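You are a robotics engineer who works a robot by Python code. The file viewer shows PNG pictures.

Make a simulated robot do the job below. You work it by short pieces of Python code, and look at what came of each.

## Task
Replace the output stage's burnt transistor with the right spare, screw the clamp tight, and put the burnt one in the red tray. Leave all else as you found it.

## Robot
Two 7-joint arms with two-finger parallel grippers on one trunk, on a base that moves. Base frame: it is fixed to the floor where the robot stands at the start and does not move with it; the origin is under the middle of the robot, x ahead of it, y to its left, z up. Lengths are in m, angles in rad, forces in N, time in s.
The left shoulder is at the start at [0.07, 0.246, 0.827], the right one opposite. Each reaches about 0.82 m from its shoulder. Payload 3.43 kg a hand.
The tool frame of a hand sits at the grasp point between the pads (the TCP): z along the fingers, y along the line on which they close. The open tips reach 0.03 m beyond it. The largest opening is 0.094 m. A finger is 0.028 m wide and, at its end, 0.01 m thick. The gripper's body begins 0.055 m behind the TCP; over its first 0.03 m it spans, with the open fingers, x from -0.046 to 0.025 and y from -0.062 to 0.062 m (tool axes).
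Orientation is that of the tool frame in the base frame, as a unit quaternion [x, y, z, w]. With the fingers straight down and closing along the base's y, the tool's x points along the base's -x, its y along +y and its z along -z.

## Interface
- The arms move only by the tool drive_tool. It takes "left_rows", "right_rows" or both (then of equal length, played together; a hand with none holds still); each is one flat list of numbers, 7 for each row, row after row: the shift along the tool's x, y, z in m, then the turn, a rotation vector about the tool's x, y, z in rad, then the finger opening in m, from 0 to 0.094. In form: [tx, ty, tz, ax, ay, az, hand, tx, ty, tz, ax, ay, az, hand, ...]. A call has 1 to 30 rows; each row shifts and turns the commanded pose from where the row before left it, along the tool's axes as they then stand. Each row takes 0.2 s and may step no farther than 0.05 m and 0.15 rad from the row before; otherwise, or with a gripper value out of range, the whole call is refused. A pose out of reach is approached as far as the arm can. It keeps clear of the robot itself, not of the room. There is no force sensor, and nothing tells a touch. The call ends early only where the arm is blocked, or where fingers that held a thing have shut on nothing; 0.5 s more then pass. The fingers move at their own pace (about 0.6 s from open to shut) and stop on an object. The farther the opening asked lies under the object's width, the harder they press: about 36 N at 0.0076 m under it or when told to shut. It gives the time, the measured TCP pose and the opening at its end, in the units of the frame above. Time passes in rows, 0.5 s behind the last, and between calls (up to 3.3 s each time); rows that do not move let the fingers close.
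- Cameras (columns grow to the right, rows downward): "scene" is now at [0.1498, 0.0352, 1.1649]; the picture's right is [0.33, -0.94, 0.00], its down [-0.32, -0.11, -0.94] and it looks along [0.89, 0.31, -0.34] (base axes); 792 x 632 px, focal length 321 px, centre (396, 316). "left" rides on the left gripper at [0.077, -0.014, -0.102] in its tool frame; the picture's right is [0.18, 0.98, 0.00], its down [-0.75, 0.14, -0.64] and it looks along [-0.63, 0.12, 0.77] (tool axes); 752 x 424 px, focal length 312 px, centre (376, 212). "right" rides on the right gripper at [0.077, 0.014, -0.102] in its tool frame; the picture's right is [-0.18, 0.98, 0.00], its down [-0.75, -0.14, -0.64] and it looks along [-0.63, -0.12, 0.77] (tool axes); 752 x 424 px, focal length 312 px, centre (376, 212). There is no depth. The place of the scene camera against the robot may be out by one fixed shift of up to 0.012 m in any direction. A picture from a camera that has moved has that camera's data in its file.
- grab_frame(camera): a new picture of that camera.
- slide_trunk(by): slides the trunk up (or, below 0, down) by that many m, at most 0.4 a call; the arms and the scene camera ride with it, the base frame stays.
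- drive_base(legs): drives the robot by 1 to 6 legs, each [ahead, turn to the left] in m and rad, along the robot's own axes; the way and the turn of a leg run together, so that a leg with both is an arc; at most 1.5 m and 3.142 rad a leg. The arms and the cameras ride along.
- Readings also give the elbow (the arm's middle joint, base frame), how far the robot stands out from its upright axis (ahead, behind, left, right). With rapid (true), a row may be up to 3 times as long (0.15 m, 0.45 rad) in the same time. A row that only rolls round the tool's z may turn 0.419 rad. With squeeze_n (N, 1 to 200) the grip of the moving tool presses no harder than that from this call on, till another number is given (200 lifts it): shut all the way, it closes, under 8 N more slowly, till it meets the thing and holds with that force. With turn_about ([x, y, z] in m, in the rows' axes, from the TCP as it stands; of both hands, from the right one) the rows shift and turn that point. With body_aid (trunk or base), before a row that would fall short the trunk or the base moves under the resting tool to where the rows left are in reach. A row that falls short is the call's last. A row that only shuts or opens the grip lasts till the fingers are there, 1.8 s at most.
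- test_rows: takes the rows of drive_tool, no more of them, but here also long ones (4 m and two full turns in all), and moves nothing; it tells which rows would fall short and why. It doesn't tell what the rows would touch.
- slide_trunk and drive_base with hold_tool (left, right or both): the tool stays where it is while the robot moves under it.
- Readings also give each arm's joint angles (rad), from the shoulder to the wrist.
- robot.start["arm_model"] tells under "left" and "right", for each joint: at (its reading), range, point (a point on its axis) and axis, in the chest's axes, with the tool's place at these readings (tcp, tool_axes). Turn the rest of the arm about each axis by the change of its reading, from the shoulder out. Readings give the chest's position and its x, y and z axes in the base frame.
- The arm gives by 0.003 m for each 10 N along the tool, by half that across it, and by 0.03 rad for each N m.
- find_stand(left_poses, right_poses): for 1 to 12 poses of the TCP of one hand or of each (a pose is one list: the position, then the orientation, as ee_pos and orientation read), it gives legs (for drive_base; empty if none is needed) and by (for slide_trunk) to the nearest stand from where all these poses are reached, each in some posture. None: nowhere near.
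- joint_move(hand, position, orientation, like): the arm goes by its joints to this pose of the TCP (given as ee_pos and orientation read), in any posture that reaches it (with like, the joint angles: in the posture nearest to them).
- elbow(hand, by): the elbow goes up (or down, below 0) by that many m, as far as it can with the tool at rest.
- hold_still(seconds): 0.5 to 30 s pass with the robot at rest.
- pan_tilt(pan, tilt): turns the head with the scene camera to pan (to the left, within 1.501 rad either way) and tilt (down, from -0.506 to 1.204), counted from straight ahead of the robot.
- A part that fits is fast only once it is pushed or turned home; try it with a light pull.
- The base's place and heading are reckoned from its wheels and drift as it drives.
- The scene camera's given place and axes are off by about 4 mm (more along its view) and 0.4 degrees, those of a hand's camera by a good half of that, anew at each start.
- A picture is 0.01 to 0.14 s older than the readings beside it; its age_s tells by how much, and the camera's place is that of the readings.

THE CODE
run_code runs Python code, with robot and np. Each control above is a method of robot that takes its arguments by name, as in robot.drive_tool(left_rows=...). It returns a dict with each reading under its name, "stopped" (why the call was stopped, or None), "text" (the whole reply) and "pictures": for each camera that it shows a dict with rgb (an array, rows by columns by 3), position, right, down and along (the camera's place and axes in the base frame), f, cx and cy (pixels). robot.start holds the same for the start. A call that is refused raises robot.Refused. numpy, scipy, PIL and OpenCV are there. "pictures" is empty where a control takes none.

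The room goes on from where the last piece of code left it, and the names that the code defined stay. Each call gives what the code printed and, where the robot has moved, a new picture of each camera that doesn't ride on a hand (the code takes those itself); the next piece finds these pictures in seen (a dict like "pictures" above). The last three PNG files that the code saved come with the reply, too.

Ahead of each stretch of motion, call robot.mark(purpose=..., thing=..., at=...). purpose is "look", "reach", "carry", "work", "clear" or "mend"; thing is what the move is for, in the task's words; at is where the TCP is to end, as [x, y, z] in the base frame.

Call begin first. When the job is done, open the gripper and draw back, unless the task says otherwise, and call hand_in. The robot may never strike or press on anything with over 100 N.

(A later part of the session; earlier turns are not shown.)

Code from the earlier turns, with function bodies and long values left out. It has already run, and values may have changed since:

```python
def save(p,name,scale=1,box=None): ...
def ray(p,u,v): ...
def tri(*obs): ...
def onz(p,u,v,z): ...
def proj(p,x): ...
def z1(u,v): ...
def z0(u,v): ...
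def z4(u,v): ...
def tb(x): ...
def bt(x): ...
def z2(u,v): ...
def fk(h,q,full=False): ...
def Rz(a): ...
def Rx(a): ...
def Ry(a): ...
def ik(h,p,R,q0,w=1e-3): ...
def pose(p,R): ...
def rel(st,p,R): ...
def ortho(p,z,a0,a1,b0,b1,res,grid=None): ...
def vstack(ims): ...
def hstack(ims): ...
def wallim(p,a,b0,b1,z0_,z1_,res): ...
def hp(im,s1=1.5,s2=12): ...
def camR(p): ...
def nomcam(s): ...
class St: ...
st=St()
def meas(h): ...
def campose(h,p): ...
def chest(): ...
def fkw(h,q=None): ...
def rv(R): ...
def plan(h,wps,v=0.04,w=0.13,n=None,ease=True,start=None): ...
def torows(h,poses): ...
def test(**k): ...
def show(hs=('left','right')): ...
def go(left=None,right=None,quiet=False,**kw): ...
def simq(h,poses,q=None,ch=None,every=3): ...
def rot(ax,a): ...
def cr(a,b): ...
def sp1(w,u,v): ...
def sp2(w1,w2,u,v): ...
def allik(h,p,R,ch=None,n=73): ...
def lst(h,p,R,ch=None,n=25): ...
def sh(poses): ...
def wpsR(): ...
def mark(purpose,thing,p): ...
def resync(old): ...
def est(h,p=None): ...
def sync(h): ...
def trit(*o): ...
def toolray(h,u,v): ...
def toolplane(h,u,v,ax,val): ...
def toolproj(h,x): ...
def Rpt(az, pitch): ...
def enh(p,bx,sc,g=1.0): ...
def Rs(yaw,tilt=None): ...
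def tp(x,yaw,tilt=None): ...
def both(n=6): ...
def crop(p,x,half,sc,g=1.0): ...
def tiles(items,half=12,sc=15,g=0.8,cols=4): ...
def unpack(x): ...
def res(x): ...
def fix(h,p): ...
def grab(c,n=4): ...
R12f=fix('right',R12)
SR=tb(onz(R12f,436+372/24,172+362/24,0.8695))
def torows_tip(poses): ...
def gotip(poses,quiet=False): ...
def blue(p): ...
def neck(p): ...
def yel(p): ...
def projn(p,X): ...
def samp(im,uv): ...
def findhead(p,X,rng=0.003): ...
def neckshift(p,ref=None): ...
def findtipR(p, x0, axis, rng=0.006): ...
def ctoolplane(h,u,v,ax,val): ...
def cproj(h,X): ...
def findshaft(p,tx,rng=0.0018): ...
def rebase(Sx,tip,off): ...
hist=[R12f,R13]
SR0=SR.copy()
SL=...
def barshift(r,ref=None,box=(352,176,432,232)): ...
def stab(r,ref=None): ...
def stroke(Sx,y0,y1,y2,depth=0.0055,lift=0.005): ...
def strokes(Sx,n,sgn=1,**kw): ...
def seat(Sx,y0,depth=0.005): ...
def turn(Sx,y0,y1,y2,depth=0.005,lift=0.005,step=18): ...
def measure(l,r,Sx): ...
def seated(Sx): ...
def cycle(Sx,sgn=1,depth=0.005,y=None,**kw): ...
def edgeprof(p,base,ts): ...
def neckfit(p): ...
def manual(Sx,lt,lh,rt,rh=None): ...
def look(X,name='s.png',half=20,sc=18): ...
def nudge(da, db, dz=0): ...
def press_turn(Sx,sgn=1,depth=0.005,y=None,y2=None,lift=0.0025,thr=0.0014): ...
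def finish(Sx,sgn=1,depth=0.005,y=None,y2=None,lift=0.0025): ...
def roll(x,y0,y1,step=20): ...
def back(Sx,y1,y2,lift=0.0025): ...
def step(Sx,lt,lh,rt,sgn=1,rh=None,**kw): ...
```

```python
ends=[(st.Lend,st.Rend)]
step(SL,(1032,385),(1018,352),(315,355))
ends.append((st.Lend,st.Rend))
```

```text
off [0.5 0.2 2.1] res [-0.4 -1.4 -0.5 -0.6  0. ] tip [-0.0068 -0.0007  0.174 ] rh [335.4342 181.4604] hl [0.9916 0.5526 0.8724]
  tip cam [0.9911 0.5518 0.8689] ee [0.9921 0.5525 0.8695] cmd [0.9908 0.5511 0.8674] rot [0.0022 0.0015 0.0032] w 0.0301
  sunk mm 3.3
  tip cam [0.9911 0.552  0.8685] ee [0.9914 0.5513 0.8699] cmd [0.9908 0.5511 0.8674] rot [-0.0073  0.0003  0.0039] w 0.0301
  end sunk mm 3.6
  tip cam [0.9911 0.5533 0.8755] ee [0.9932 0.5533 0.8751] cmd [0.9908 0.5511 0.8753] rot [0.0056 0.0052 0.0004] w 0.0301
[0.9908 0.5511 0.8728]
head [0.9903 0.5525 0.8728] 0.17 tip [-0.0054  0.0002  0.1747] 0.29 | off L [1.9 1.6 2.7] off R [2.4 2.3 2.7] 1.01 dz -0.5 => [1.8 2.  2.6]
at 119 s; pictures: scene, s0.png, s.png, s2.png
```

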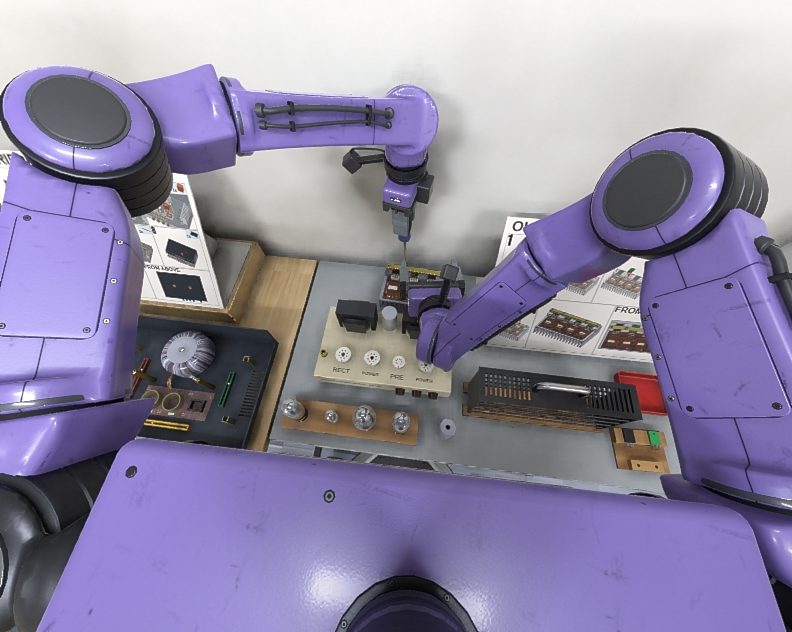

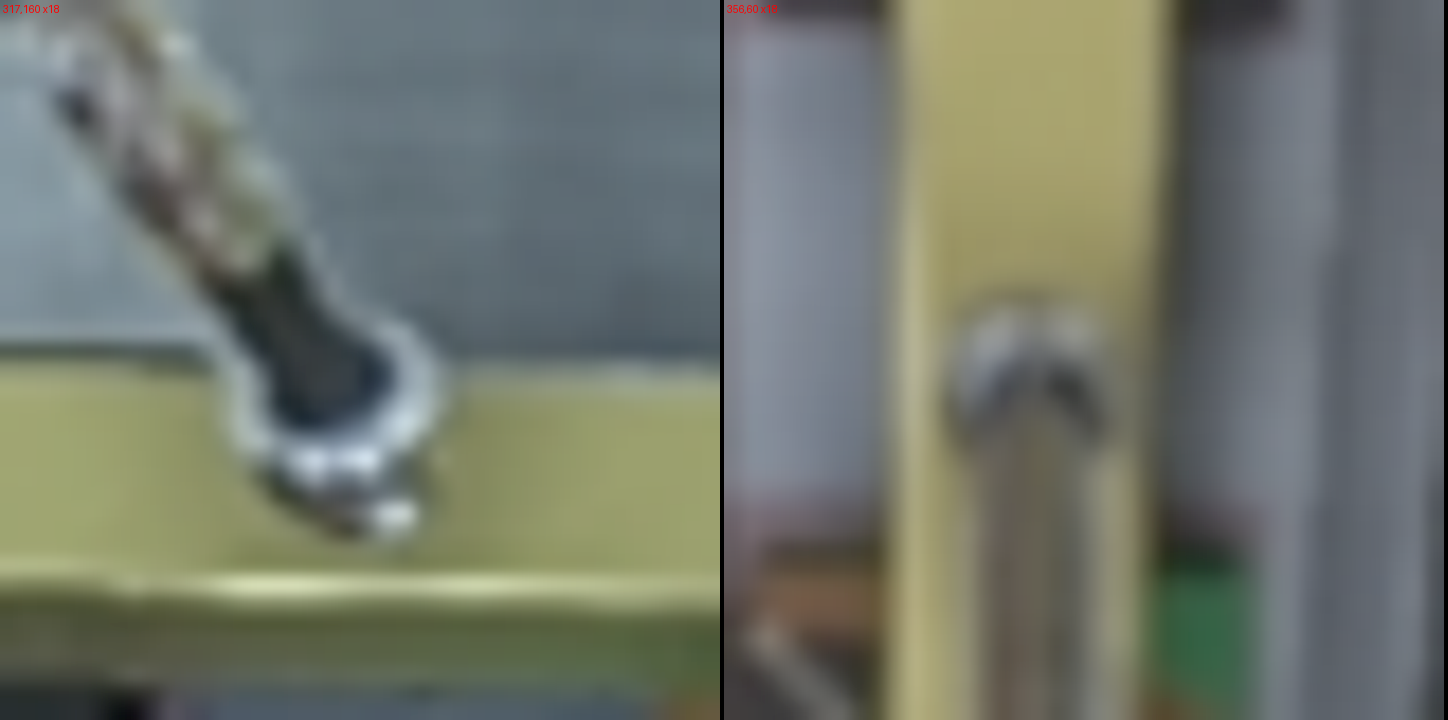

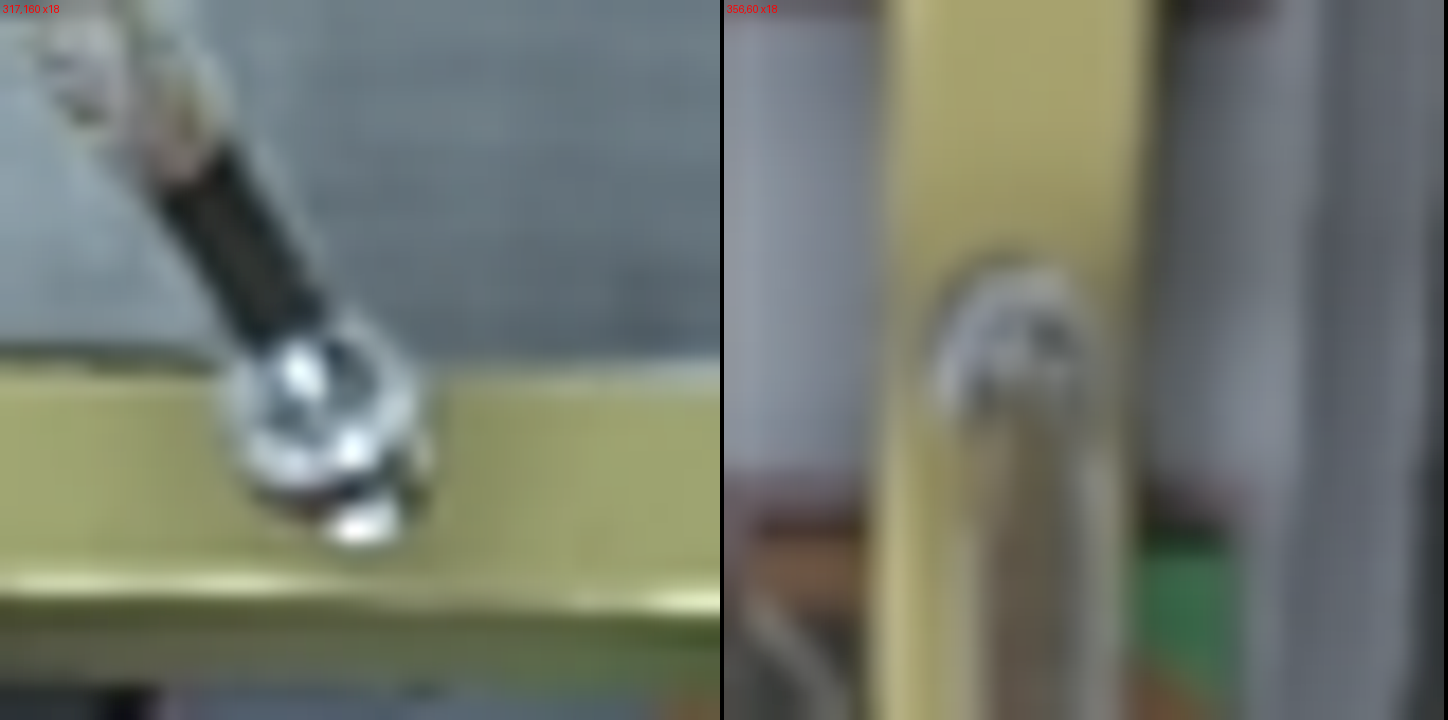

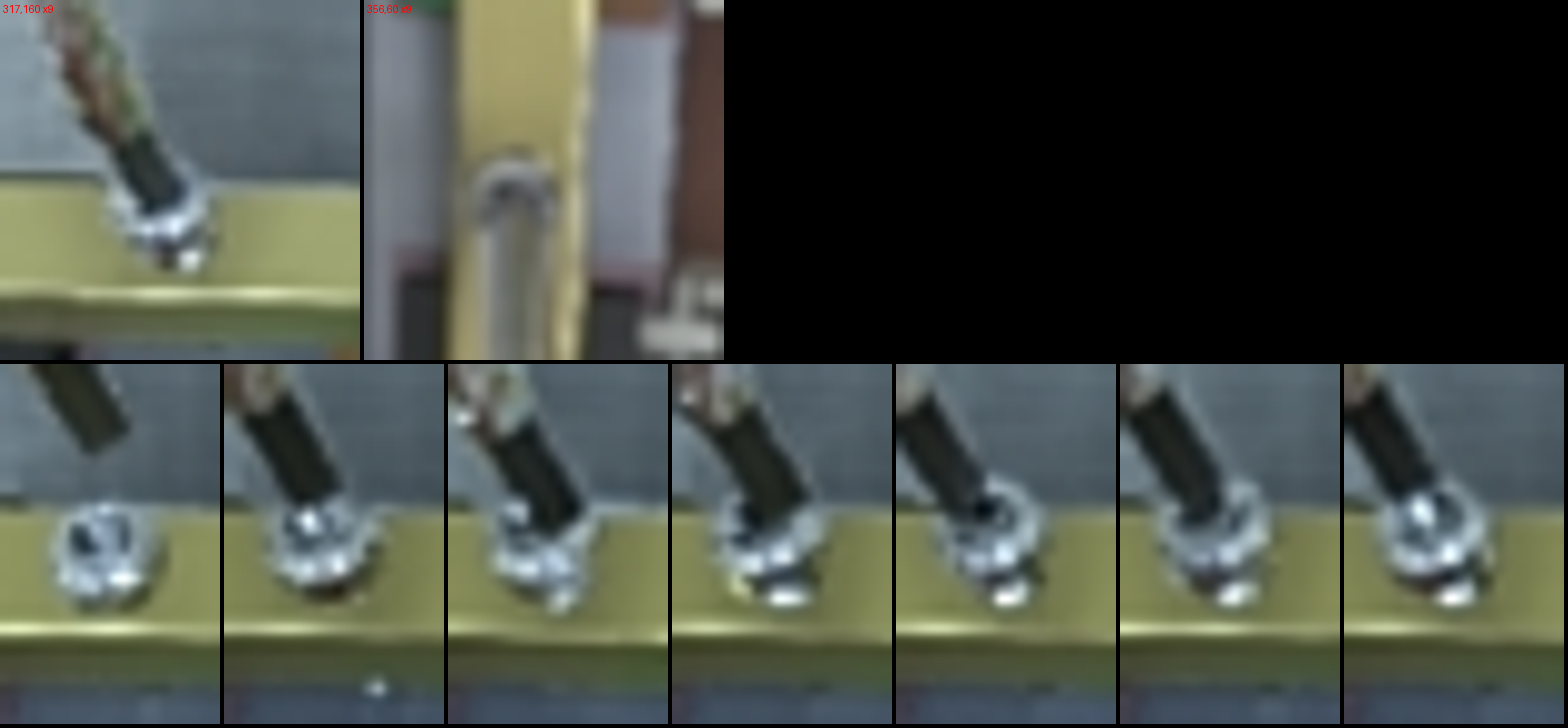

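```python
def headedge(p,Sx):
    r=stab(p);Y=yel(r);out=[]
    zs=np.arange(-0.001,0.006,0.0001);vd=Sx-tb(r['position']);a0=np.arctan2(-vd[1],-vd[0])
    th=a0+np.radians(np.r_[-95:-35:6,35:80:6]);c=np.stack([np.cos(th),np.sin(th),0*th],-1)
    G=r['rgb'][...,2].astype('f4');G/=np.median(G[183:190,380:420])
    C=np.array([Sx[0],Sx[1],0.8668])+zs[:,None]*[0,0,1]
    s=(samp(np.minimum(G,2.2),projn(r,C[:,None]+c*0.0033))-samp(np.minimum(G,2.2),projn(r,C[:,None]+c*0.0045))).mean(-1)
    return zs[s.argmax()]*1000
print(np.round([headedge(p,SL) for p in hist],1))
vstack([hstack([enh(stab(p),(326,174,348,196),12,1.0) for p in hist[i:i+5]]) for i in (0,4,8)]).save('s2.png')
```

```text
[1.1 0.9 1.8 1.8 1.9 2.2 2.3 2.6 2.6 3.6 4.5 4.3 3.6]
at 119 s; pictures: s2.png
```

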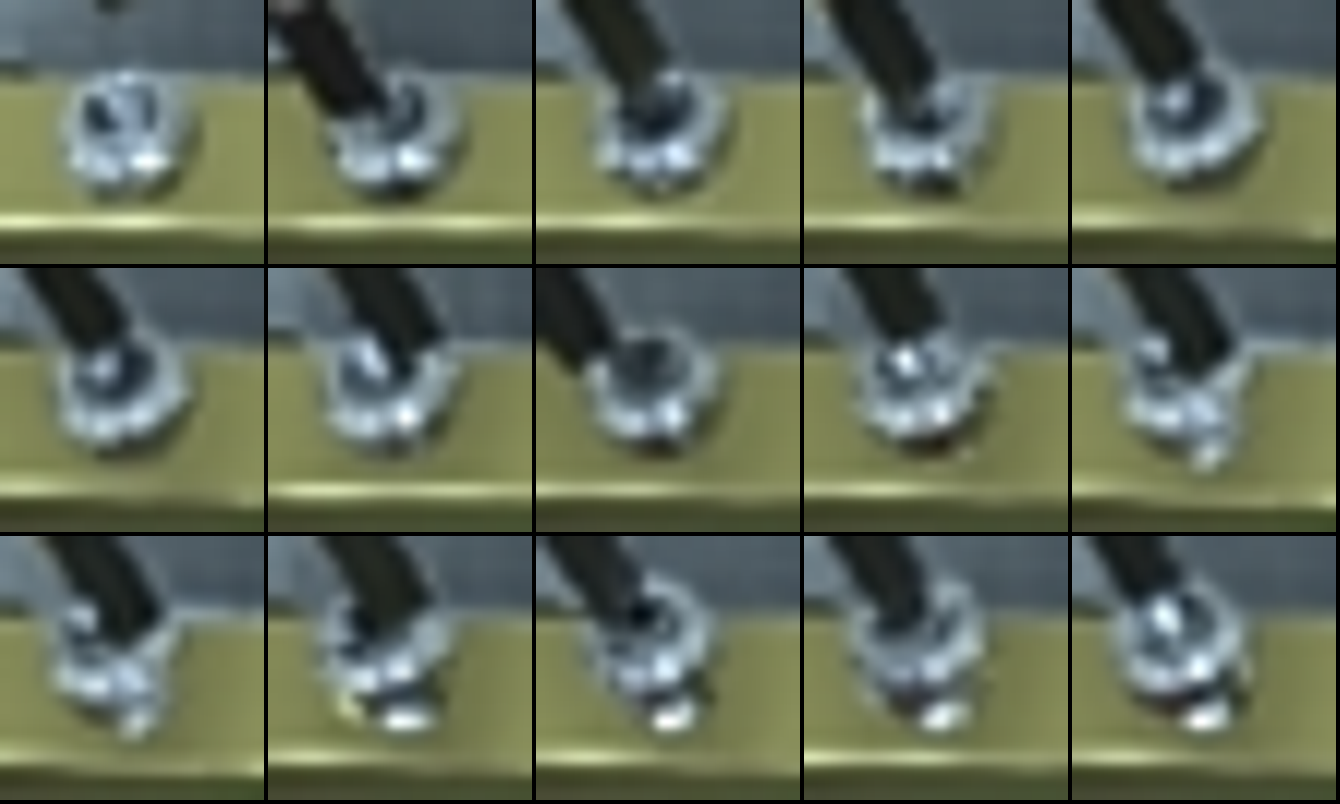

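```python
SL[2]=0.8724;histL=hist;hist=[R12f]
Mr=est('right');best=1
for y in range(-102,79,15):
    p,R,_=tp(SR+[0,0,-.003],y)
    for z,rad in ((0.068,0.0145),(0.06,0.014),(0.09,.003),(0.03,0.034)):
        c=Mr[1].T@(p+R@(np.r_[st.tip[:2]*(z+.015)/.19,z])-Mr[0]);d=np.linalg.norm(c-np.clip(c,[-.014,.047,-.055],[.014,.06,.03]))-rad;best=min(best,d)
print('clearance',best)
SR=SR0.copy()
a=plan('left',[tp((SL+SR)/2+[0.002,0,0.014],-102),tp(SR+[0,0,0.008],-102)],v=0.018)
a=[tp(SL+[0,-0.002,0.008],-102)]+a[1:]+[tp(SR+[0,0,0.003],-102)]
test(left=a+[tp(SR,y) for y in range(-90,80,20)])
assert best>0.004
mark('reach','right clamp screw',a[-1][0])
gotip(a);look(SR);hist.append(st.R);measure(st.L,st.R,SR);save(st.R,'r.png',1.5)
```

```text
clearance 0.005152930539872451
every row is in reach
t 120.7
left p [0.9776 0.4725 1.0466] err mm [ 3.535   1.0144 -0.309 ] rot [0.0024 0.0106 0.0031] w 0.0301 q [1.869, -0.017, 1.077, 1.122, -0.695, -1.485, -0.358] elb [0.7615 0.7255 1.3193]
  tip cam [0.9856 0.4664 0.8726] ee [0.9861 0.4663 0.8721] cmd [0.9844 0.4649 0.8725] rot [0.0036 0.0069 0.0009] w 0.0301
head [0.9861 0.4637 0.8695] 0.14 tip [-0.0087  0.0007  0.1747] 0.25 | off L [0.4 0.9 3.2] off R [3.4 0.4 3.1] 0.36 dz 2.6 => [0.4 0.6 2.9]
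at 121 s; pictures: scene, s.png, r.png
```

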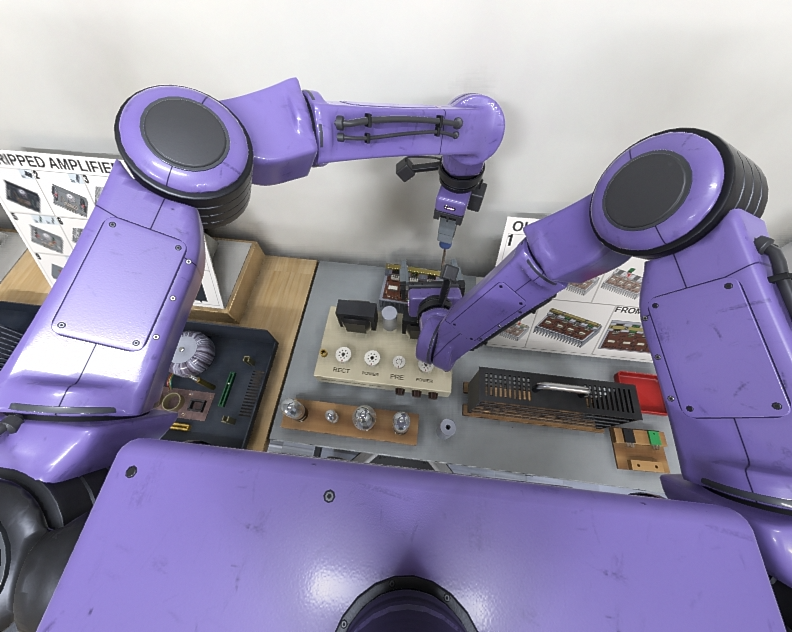

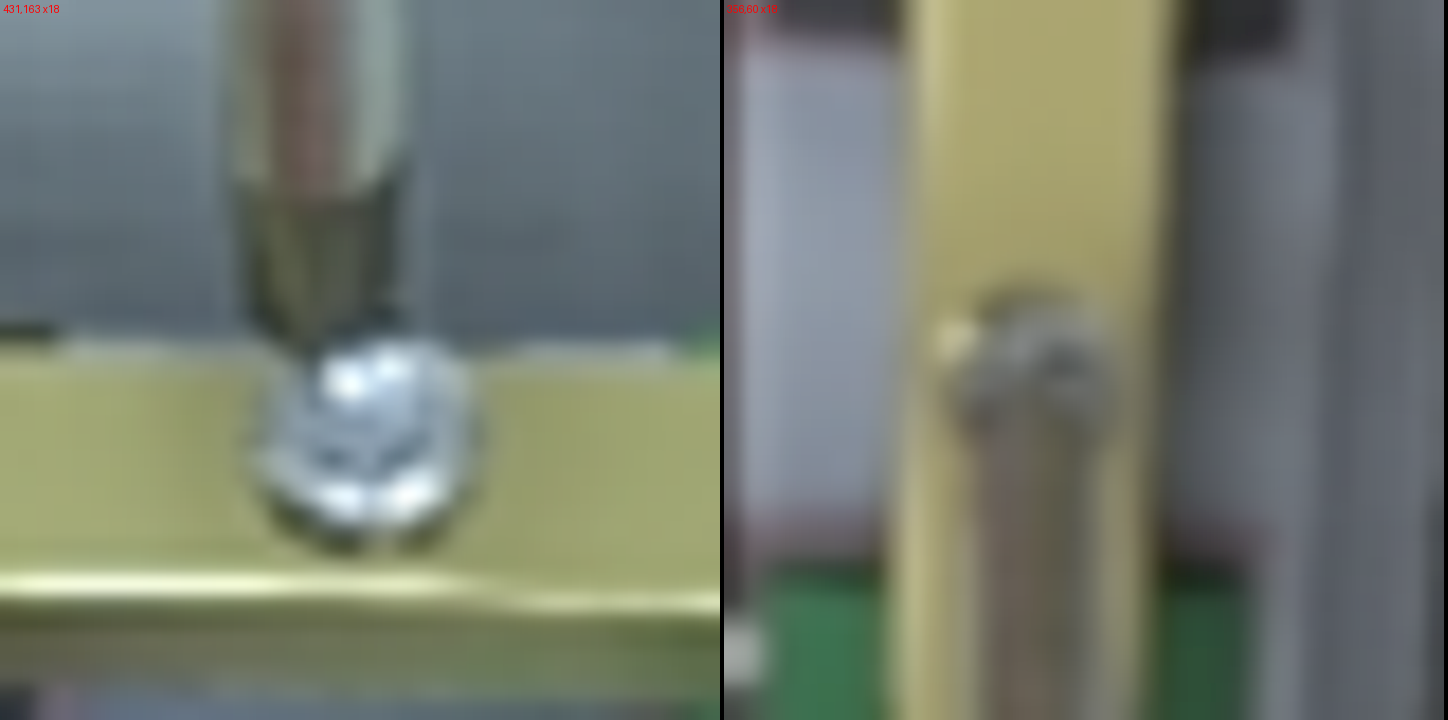

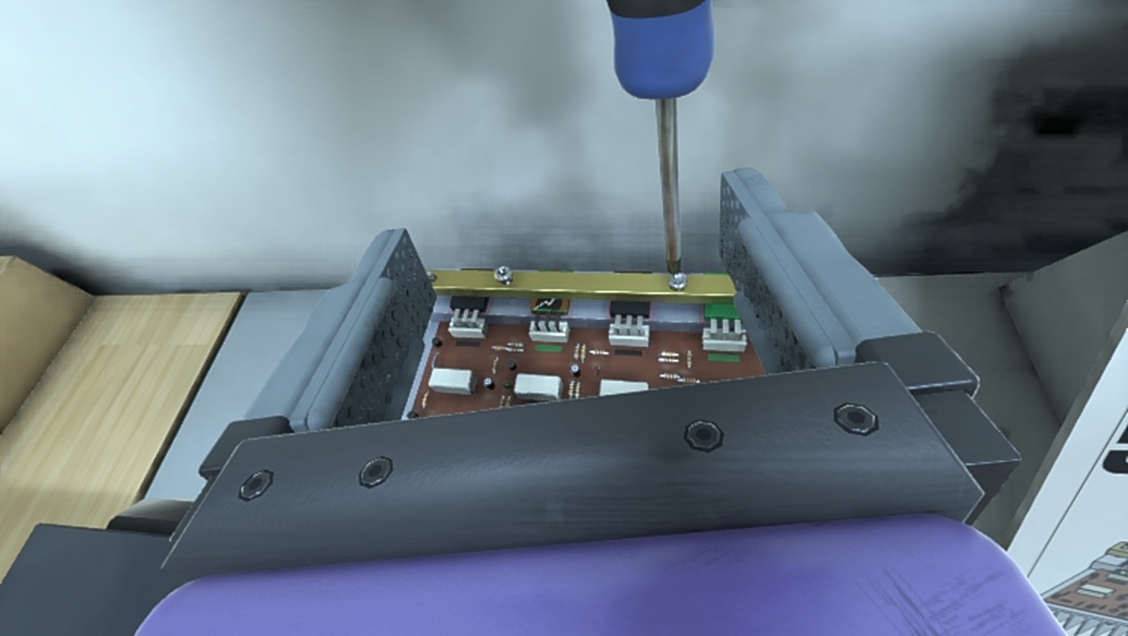

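```python
mark('work','right clamp screw',tp(SR+[0,0,-.005],78)[0])
step(SR,(1033,385),(1033,372),(326,378),rh=(368,430),depth=0.0065)
```

```text
off [-0.1  1.6  3.5] res [ 0.1 -1.5  0.3 -0.4  0.8] tip [-0.0068 -0.0006  0.1743] rh [451.4444 186.8889] hl [0.9857 0.4649 0.8695]
  tip cam [0.9859 0.4634 0.8661] ee [0.9872 0.464  0.868 ] cmd [0.9844 0.4649 0.863 ] rot [ 0.0023 -0.0024  0.0047] w 0.0301
  sunk mm 2.4
  tip cam [0.9869 0.4625 0.8662] ee [0.9859 0.4609 0.867 ] cmd [0.9844 0.4649 0.863 ] rot [0.0034 0.0014 0.0017] w 0.0301
  end sunk mm 3.3
  tip cam [0.9858 0.4637 0.8719] ee [0.9865 0.4642 0.8715] cmd [0.9844 0.4649 0.8723] rot [0.0022 0.0053 0.0035] w 0.0301
[0.9844 0.4649 0.8699]
head [0.9859 0.4632 0.8699] 0.18 tip [-0.0102  0.001   0.1747] 0.27 | off L [ 0.8 -3.1  2.1] off R [ 2.6 -3.4  2.1] 0.44 dz 0.9 => [ 0.8 -3.2  1.9]
at 128 s; pictures: scene, s0.png, s.png, s2.png
```

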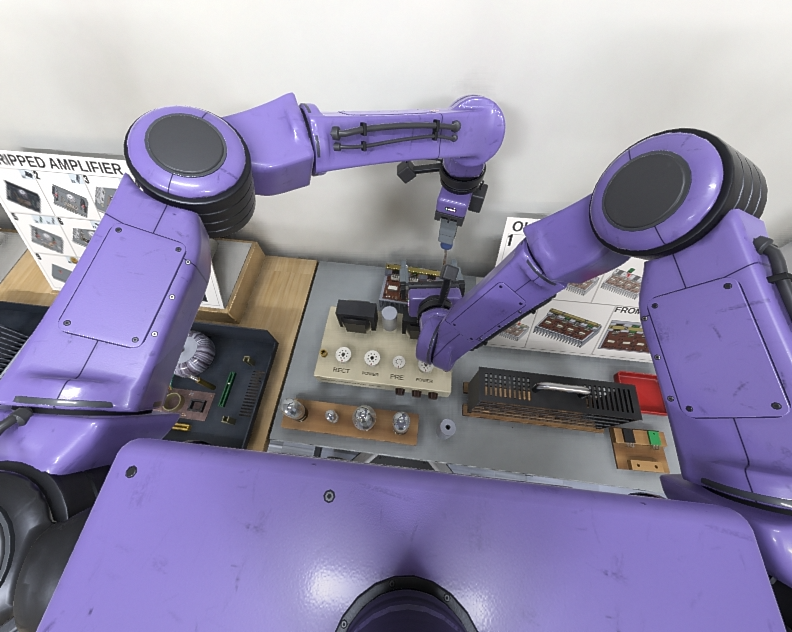

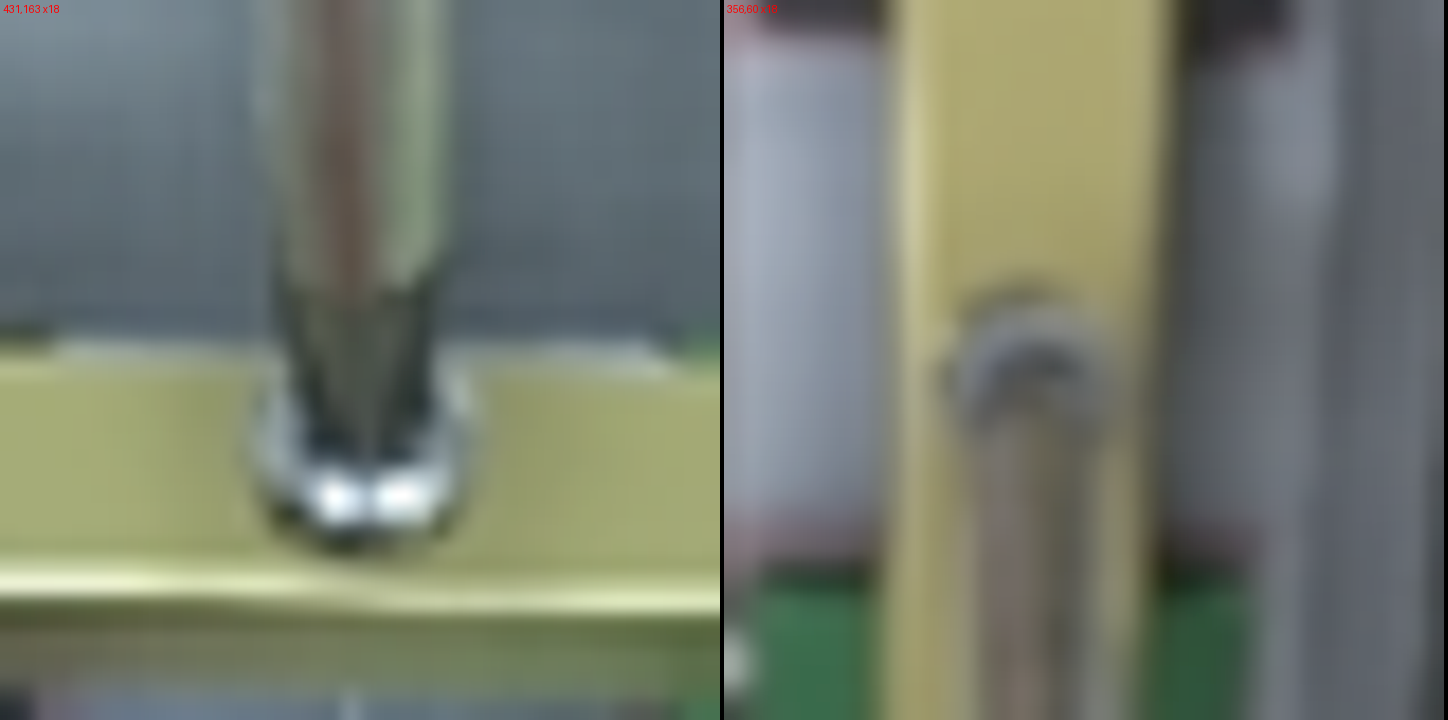

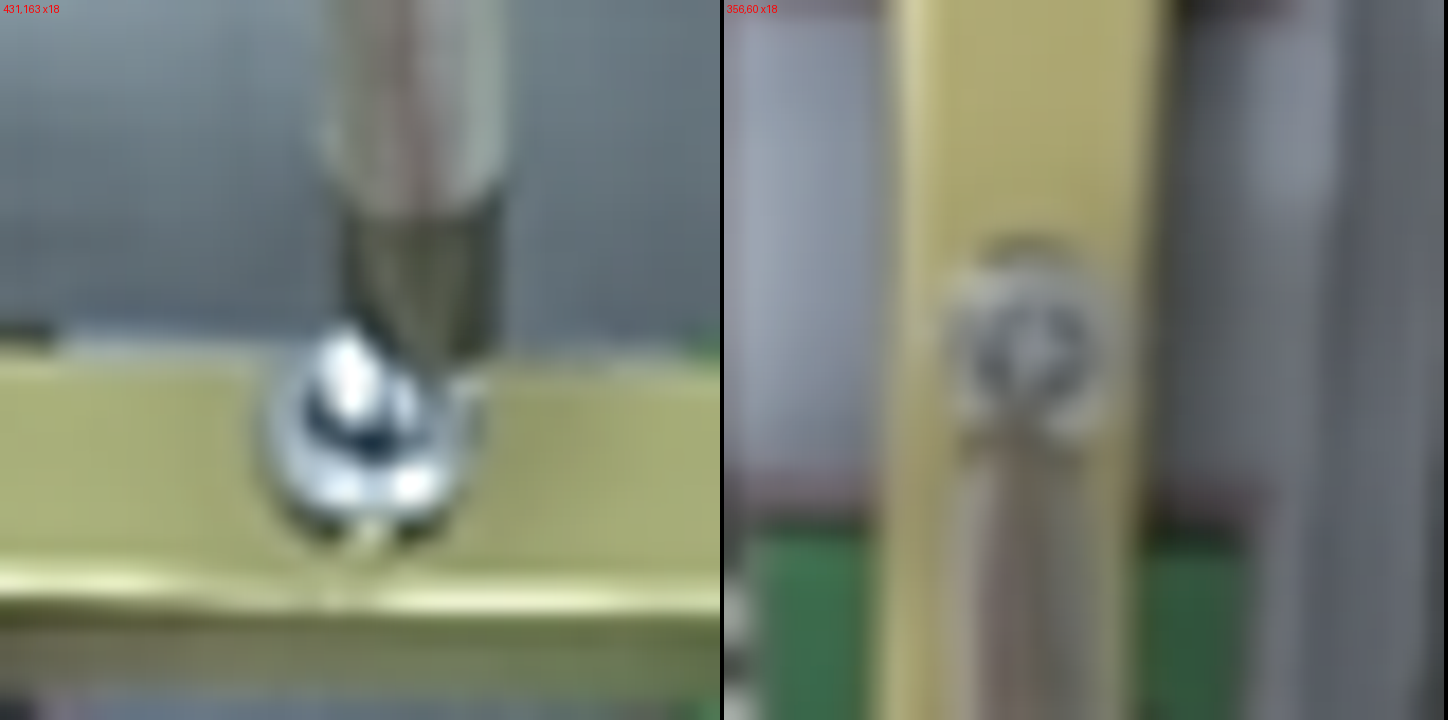

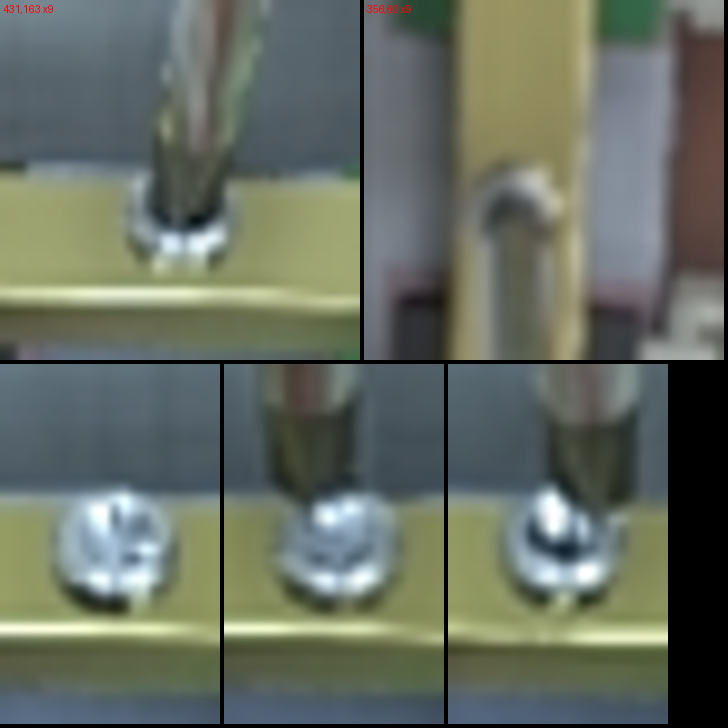

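```python
def press_turn(Sx,sgn=1,depth=0.005,y=None,y2=None,lift=0.0025,thr=0.0014,straight=0.004):
    y0,y1=y or ((-102,78) if sgn>0 else (78,-102))
    gotip([tp(Sx+[0,0,0.001],y0),tp(Sx+[0,0,-0.002],y0),tp(Sx+[0,0,-depth],y0)],quiet=True)
    st.i0=look(Sx,None,sc=9);print('  sunk mm',round((Sx[2]-st.zt)*1000,1))
    if Sx[2]-st.zt<thr: print('NOT SEATED');look(Sx);return False
    return finish(Sx,sgn,depth,(y0,y1),y2,lift,straight)
def finish(Sx,sgn=1,depth=0.005,y=None,y2=None,lift=0.0025,straight=0.004):
    y0,y1=y or ((-102,78) if sgn>0 else (78,-102));y2=y0 if y2 is None else y2
    X=Sx+[0,0,-depth];a=[]
    if abs(st.tip[0])>0.002 and straight:
        st.tip=st.tip.copy();st.tip[0]-=np.clip(st.tip[0],-straight,straight);a=[tp(X,y0)]
    gotip(a+roll(X,y0,y1,18),quiet=True);Sx[2]+=st.rise*sgn
    i1=look(Sx,None,sc=9);st.Lend,st.Rend=st.L,st.R;print('  end sunk mm',round((Sx[2]-st.zt)*1000,1))
    U=Sx+[0,0,0.004]
    a=[tp(Sx+[0,0,0.0],y1),tp(U,y1)]+(roll(U,y1,y2,23) if y2!=y1 else [])
    if y2!=y1: a.append(tp(Sx+[0,0,lift],y2))
    gotip(a,quiet=True)
    im=look(Sx,None);hist.append(st.R)
    c=proj(R12f,bt([Sx[0],Sx[1],0.8695]));u,v=int(round(c[0])),int(round(c[1]))
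    vstack([im,hstack([st.i0,i1]),hstack([enh(stab(p),(u-10,v-12,u+10,v+12),10,1.0) for p in hist[:1]+hist[1:][-6:]])]).save('s.png');print(Sx)
    return True
st.rise=0.0005
step(SR,(1020,412),(1033,352),(430,392),rh=(368,422),depth=0.0055)
```

```text
off [-0.8 -2.2  2.4] res [0.3 0.3 0.8 0.  0.6] tip [-0.0094 -0.0007  0.1744] rh [451.4444 186.4444] hl [0.9859 0.4633 0.8699]
  tip cam [0.9867 0.4645 0.8672] ee [0.9871 0.4641 0.8663] cmd [0.9844 0.4649 0.8644] rot [0.0025 0.0005 0.002 ] w 0.0301
  sunk mm 3.1
  tip cam [0.9854 0.4629 0.8671] ee [0.9859 0.4623 0.8662] cmd [0.9844 0.4649 0.8643] rot [-0.0063  0.0082 -0.0027] w 0.0301
  end sunk mm 3.7
  tip cam [0.9855 0.4651 0.8722] ee [0.9854 0.4659 0.8729] cmd [0.9844 0.4649 0.8728] rot [0.0025 0.0032 0.0014] w 0.0301
[0.9844 0.4649 0.8703]
head [0.986  0.4636 0.8703] 0.13 tip [-0.0049  0.0011  0.1747] 0.27 | off L [1.  0.4 1.9] off R [2.1 0.4 1.8] 0.34 dz 0.0 => [1.  0.4 2.3]
at 135 s; pictures: scene, s.png
```

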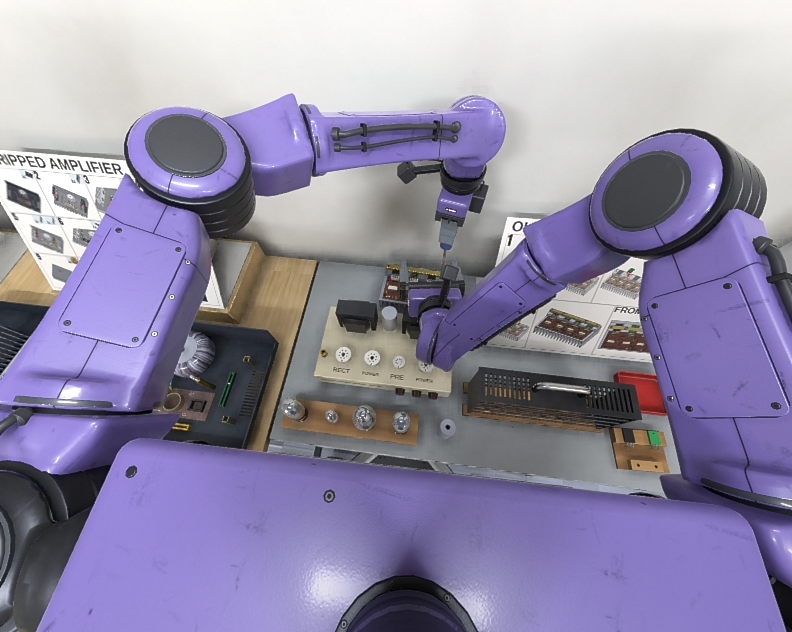

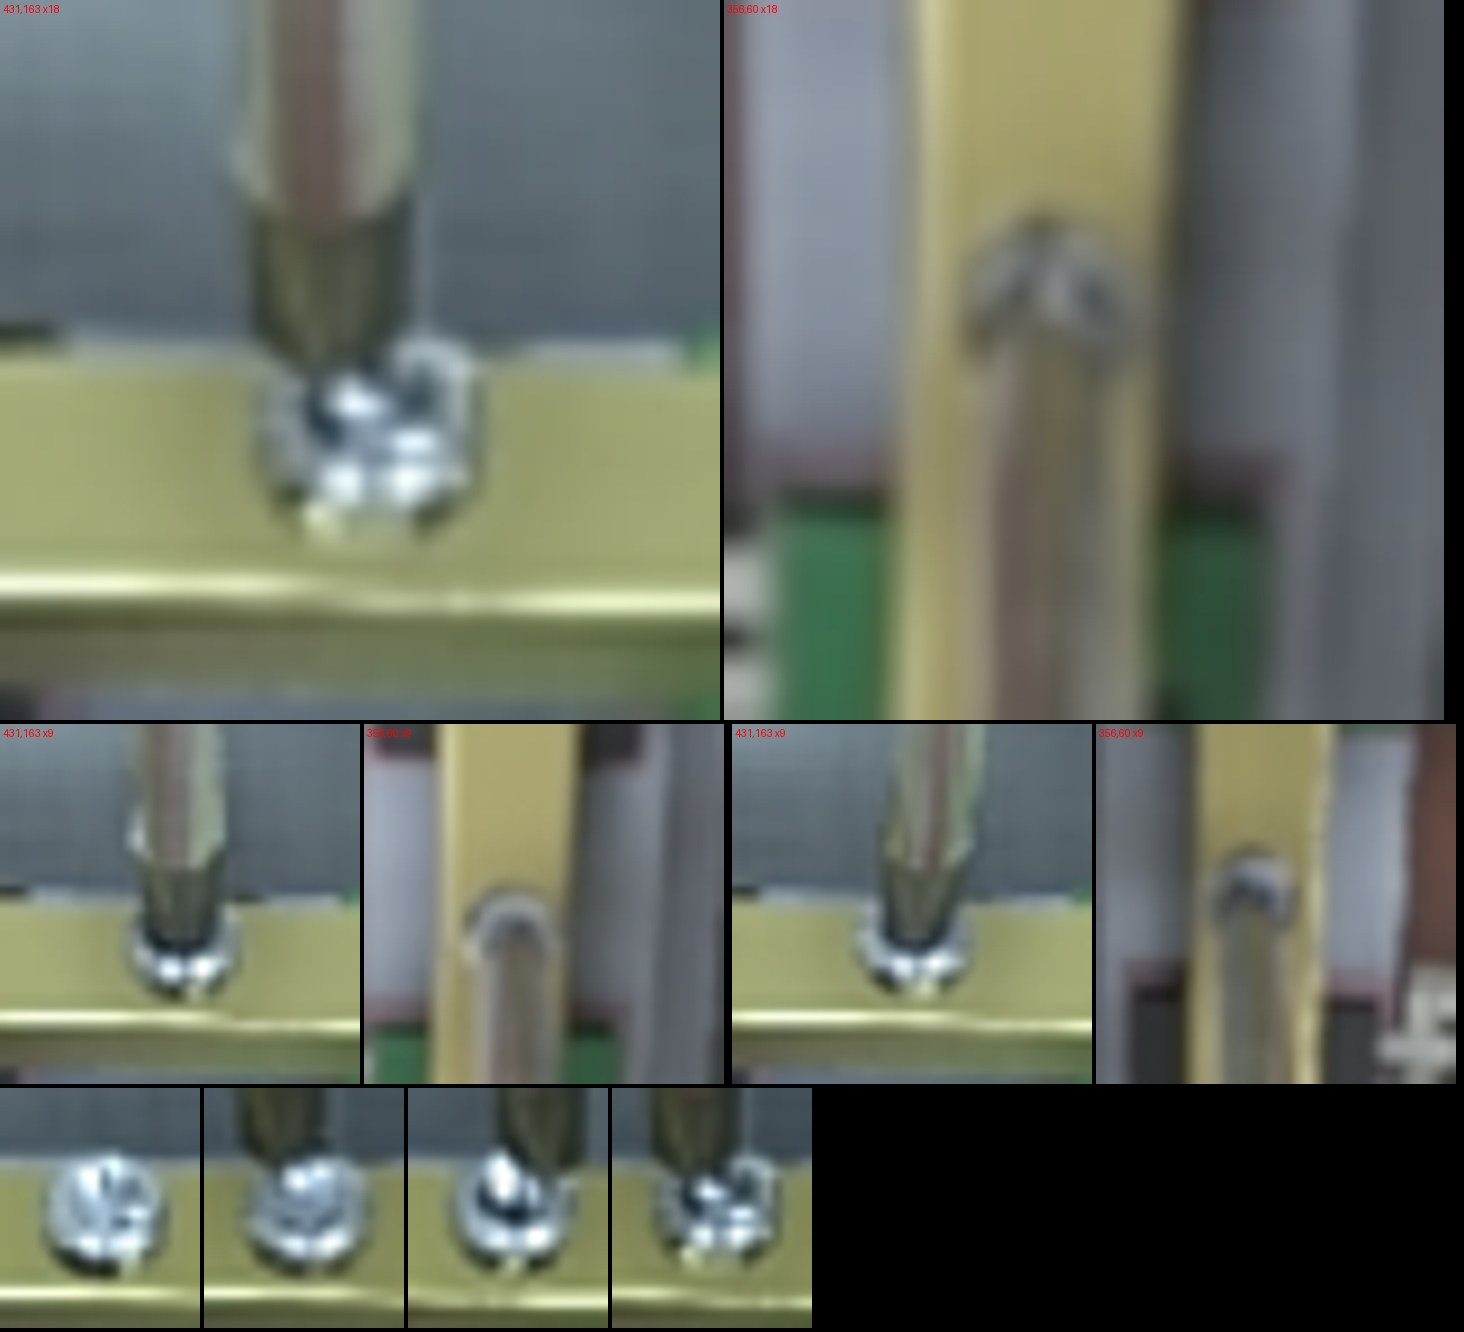

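```python
st.rise=0.00035;SR[2]=0.8701
step(SR,(1060,325),(1051,310),(338,395),rh=(368,417),depth=0.0055)
```

```text
off [0.2 1.1 2.1] res [-0.4 -1.6 -1.1 -0.4 -0.4] tip [-0.004   0.0001  0.1747] rh [451.4444 186.1667] hl [0.986  0.4641 0.8701]
  tip cam [0.9863 0.4639 0.8671] ee [0.9874 0.4641 0.868 ] cmd [0.9844 0.4649 0.8646] rot [ 0.001  -0.0023  0.0039] w 0.0301
  sunk mm 2.6
  tip cam [0.9854 0.4611 0.8668] ee [0.9865 0.461  0.8678] cmd [0.9844 0.4649 0.8646] rot [-0.0061  0.0089 -0.0056] w 0.0301
  end sunk mm 3.2
  tip cam [0.9871 0.465  0.874 ] ee [0.9866 0.4651 0.8744] cmd [0.9844 0.4649 0.8729] rot [0.0036 0.0042 0.0046] w 0.0301
[0.9844 0.4649 0.8704]
head [0.9872 0.4638 0.8704] 0.15 tip [-0.0039  0.0009  0.1747] 0.27 | off L [ 0.2 -2.8  3.5] off R [ 1.9 -3.   3.5] 0.32 dz 0.8 => [ 0.2 -2.8  3.7]
at 141 s; pictures: scene, s.png
```

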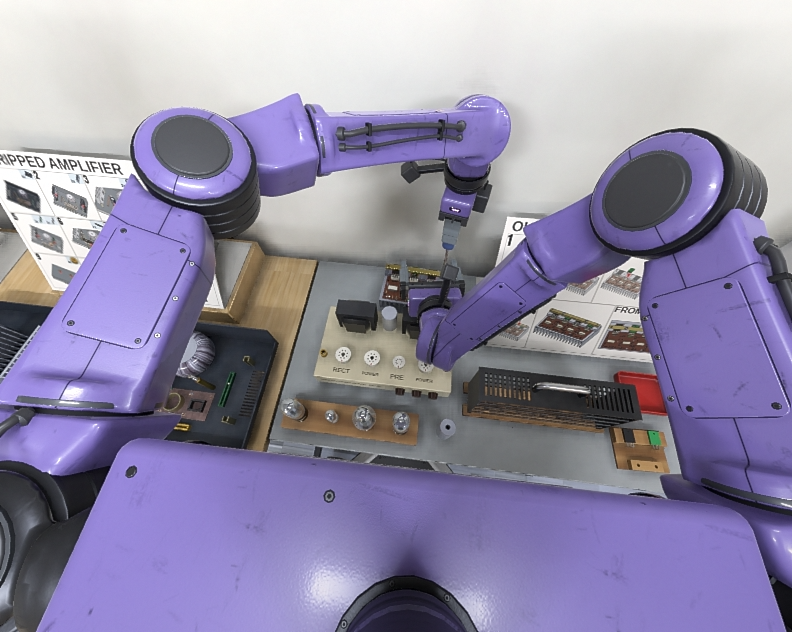

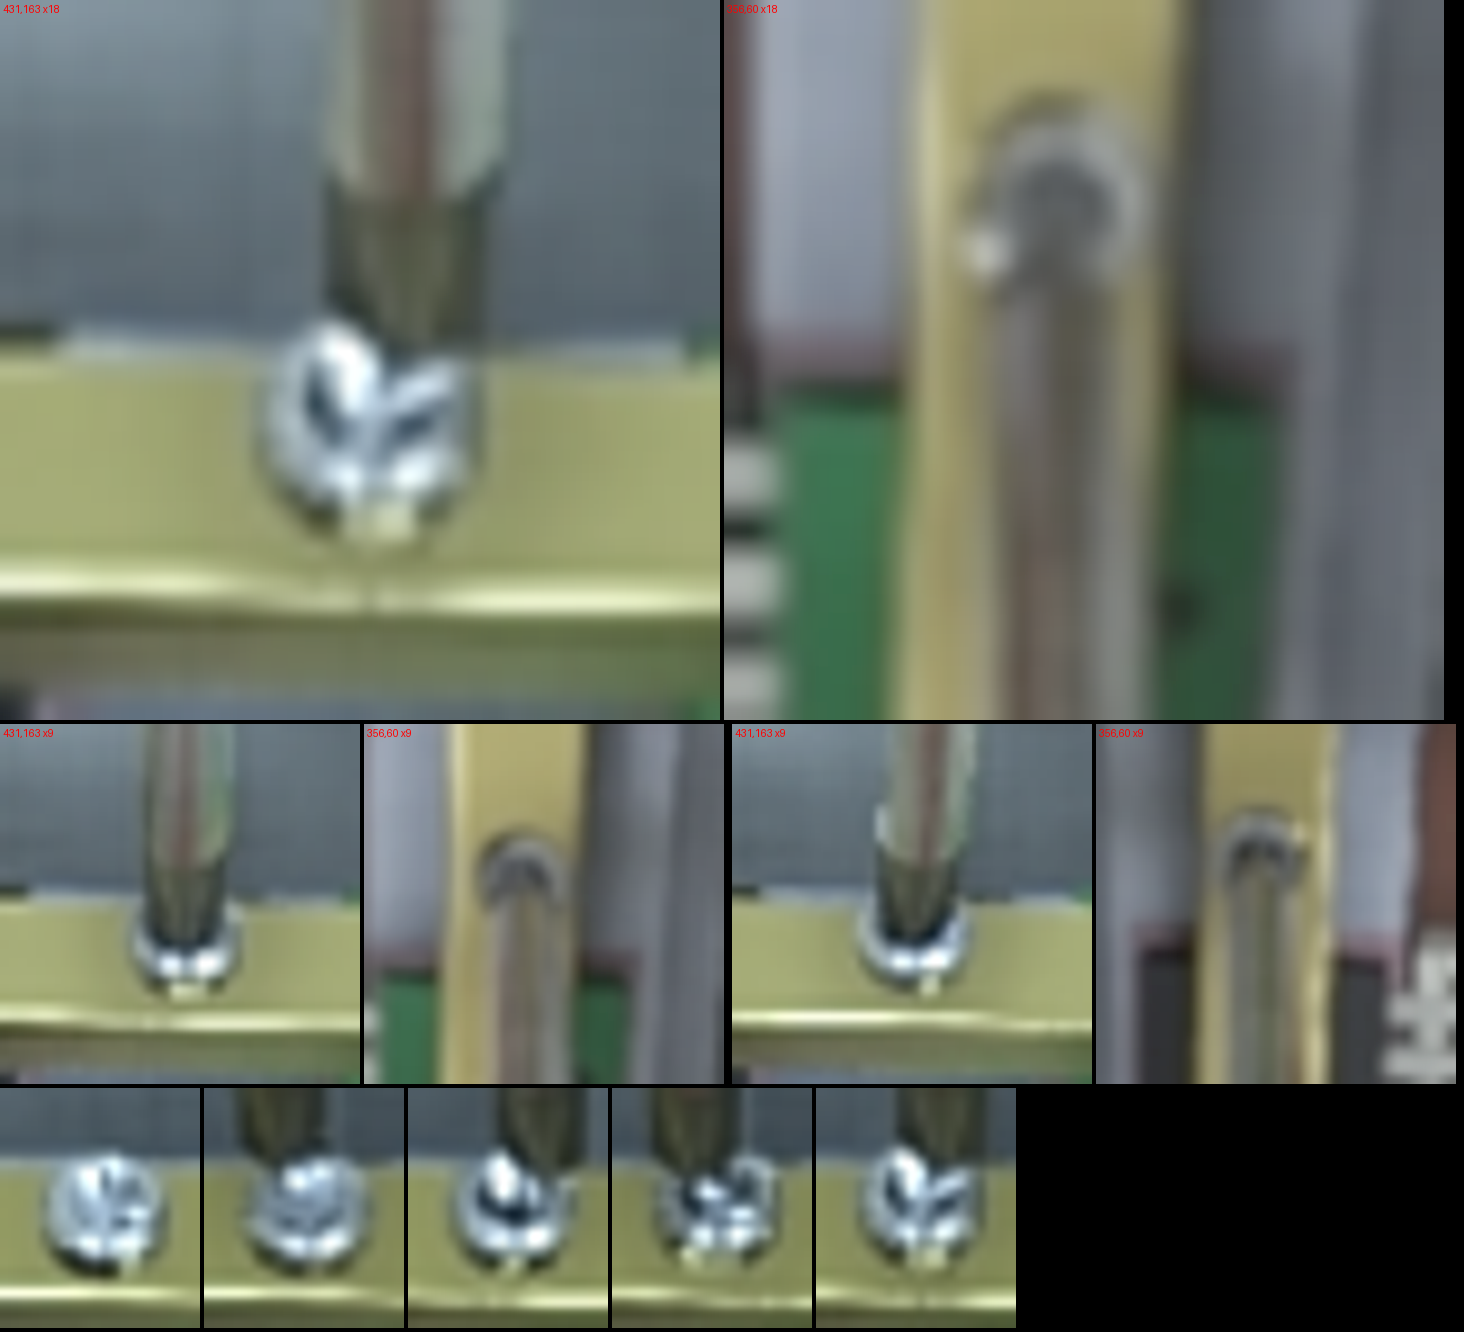

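```python
step(SR,(1060,255),(1060,205),(412,372),rh=(368,410),depth=0.0055)
```

```text
off [-0.3 -1.6  3.3] res [-0.2  0.3 -0.5  0.1 -0.5] tip [-0.0023 -0.0002  0.1749] rh [451.4444 185.7778] hl [0.987  0.4643 0.8704]
  tip cam [0.9861 0.4645 0.8681] ee [0.9874 0.464  0.8672] cmd [0.9844 0.4649 0.8649] rot [-0.0002 -0.0038 -0.0039] w 0.0301
  sunk mm 2.8
  tip cam [0.9853 0.4638 0.8671] ee [0.9858 0.4633 0.8682] cmd [0.9844 0.4649 0.865 ] rot [-0.0016  0.0051 -0.0024] w 0.0301
  end sunk mm 3.1
  tip cam [0.9879 0.4644 0.8715] ee [0.9875 0.4638 0.8724] cmd [0.9844 0.4649 0.8733] rot [ 0.003   0.0009 -0.0003] w 0.0301
[0.9844 0.4649 0.8708]
head [0.9869 0.4634 0.8708] 0.15 tip [-0.0038  0.0008  0.1747] 0.27 | off L [ 1.4 -1.7  0.7] off R [ 4.  -2.1  0.7] 0.29 dz 2.0 => [ 1.4 -1.8  1.1]
at 147 s; pictures: scene, s.png
```

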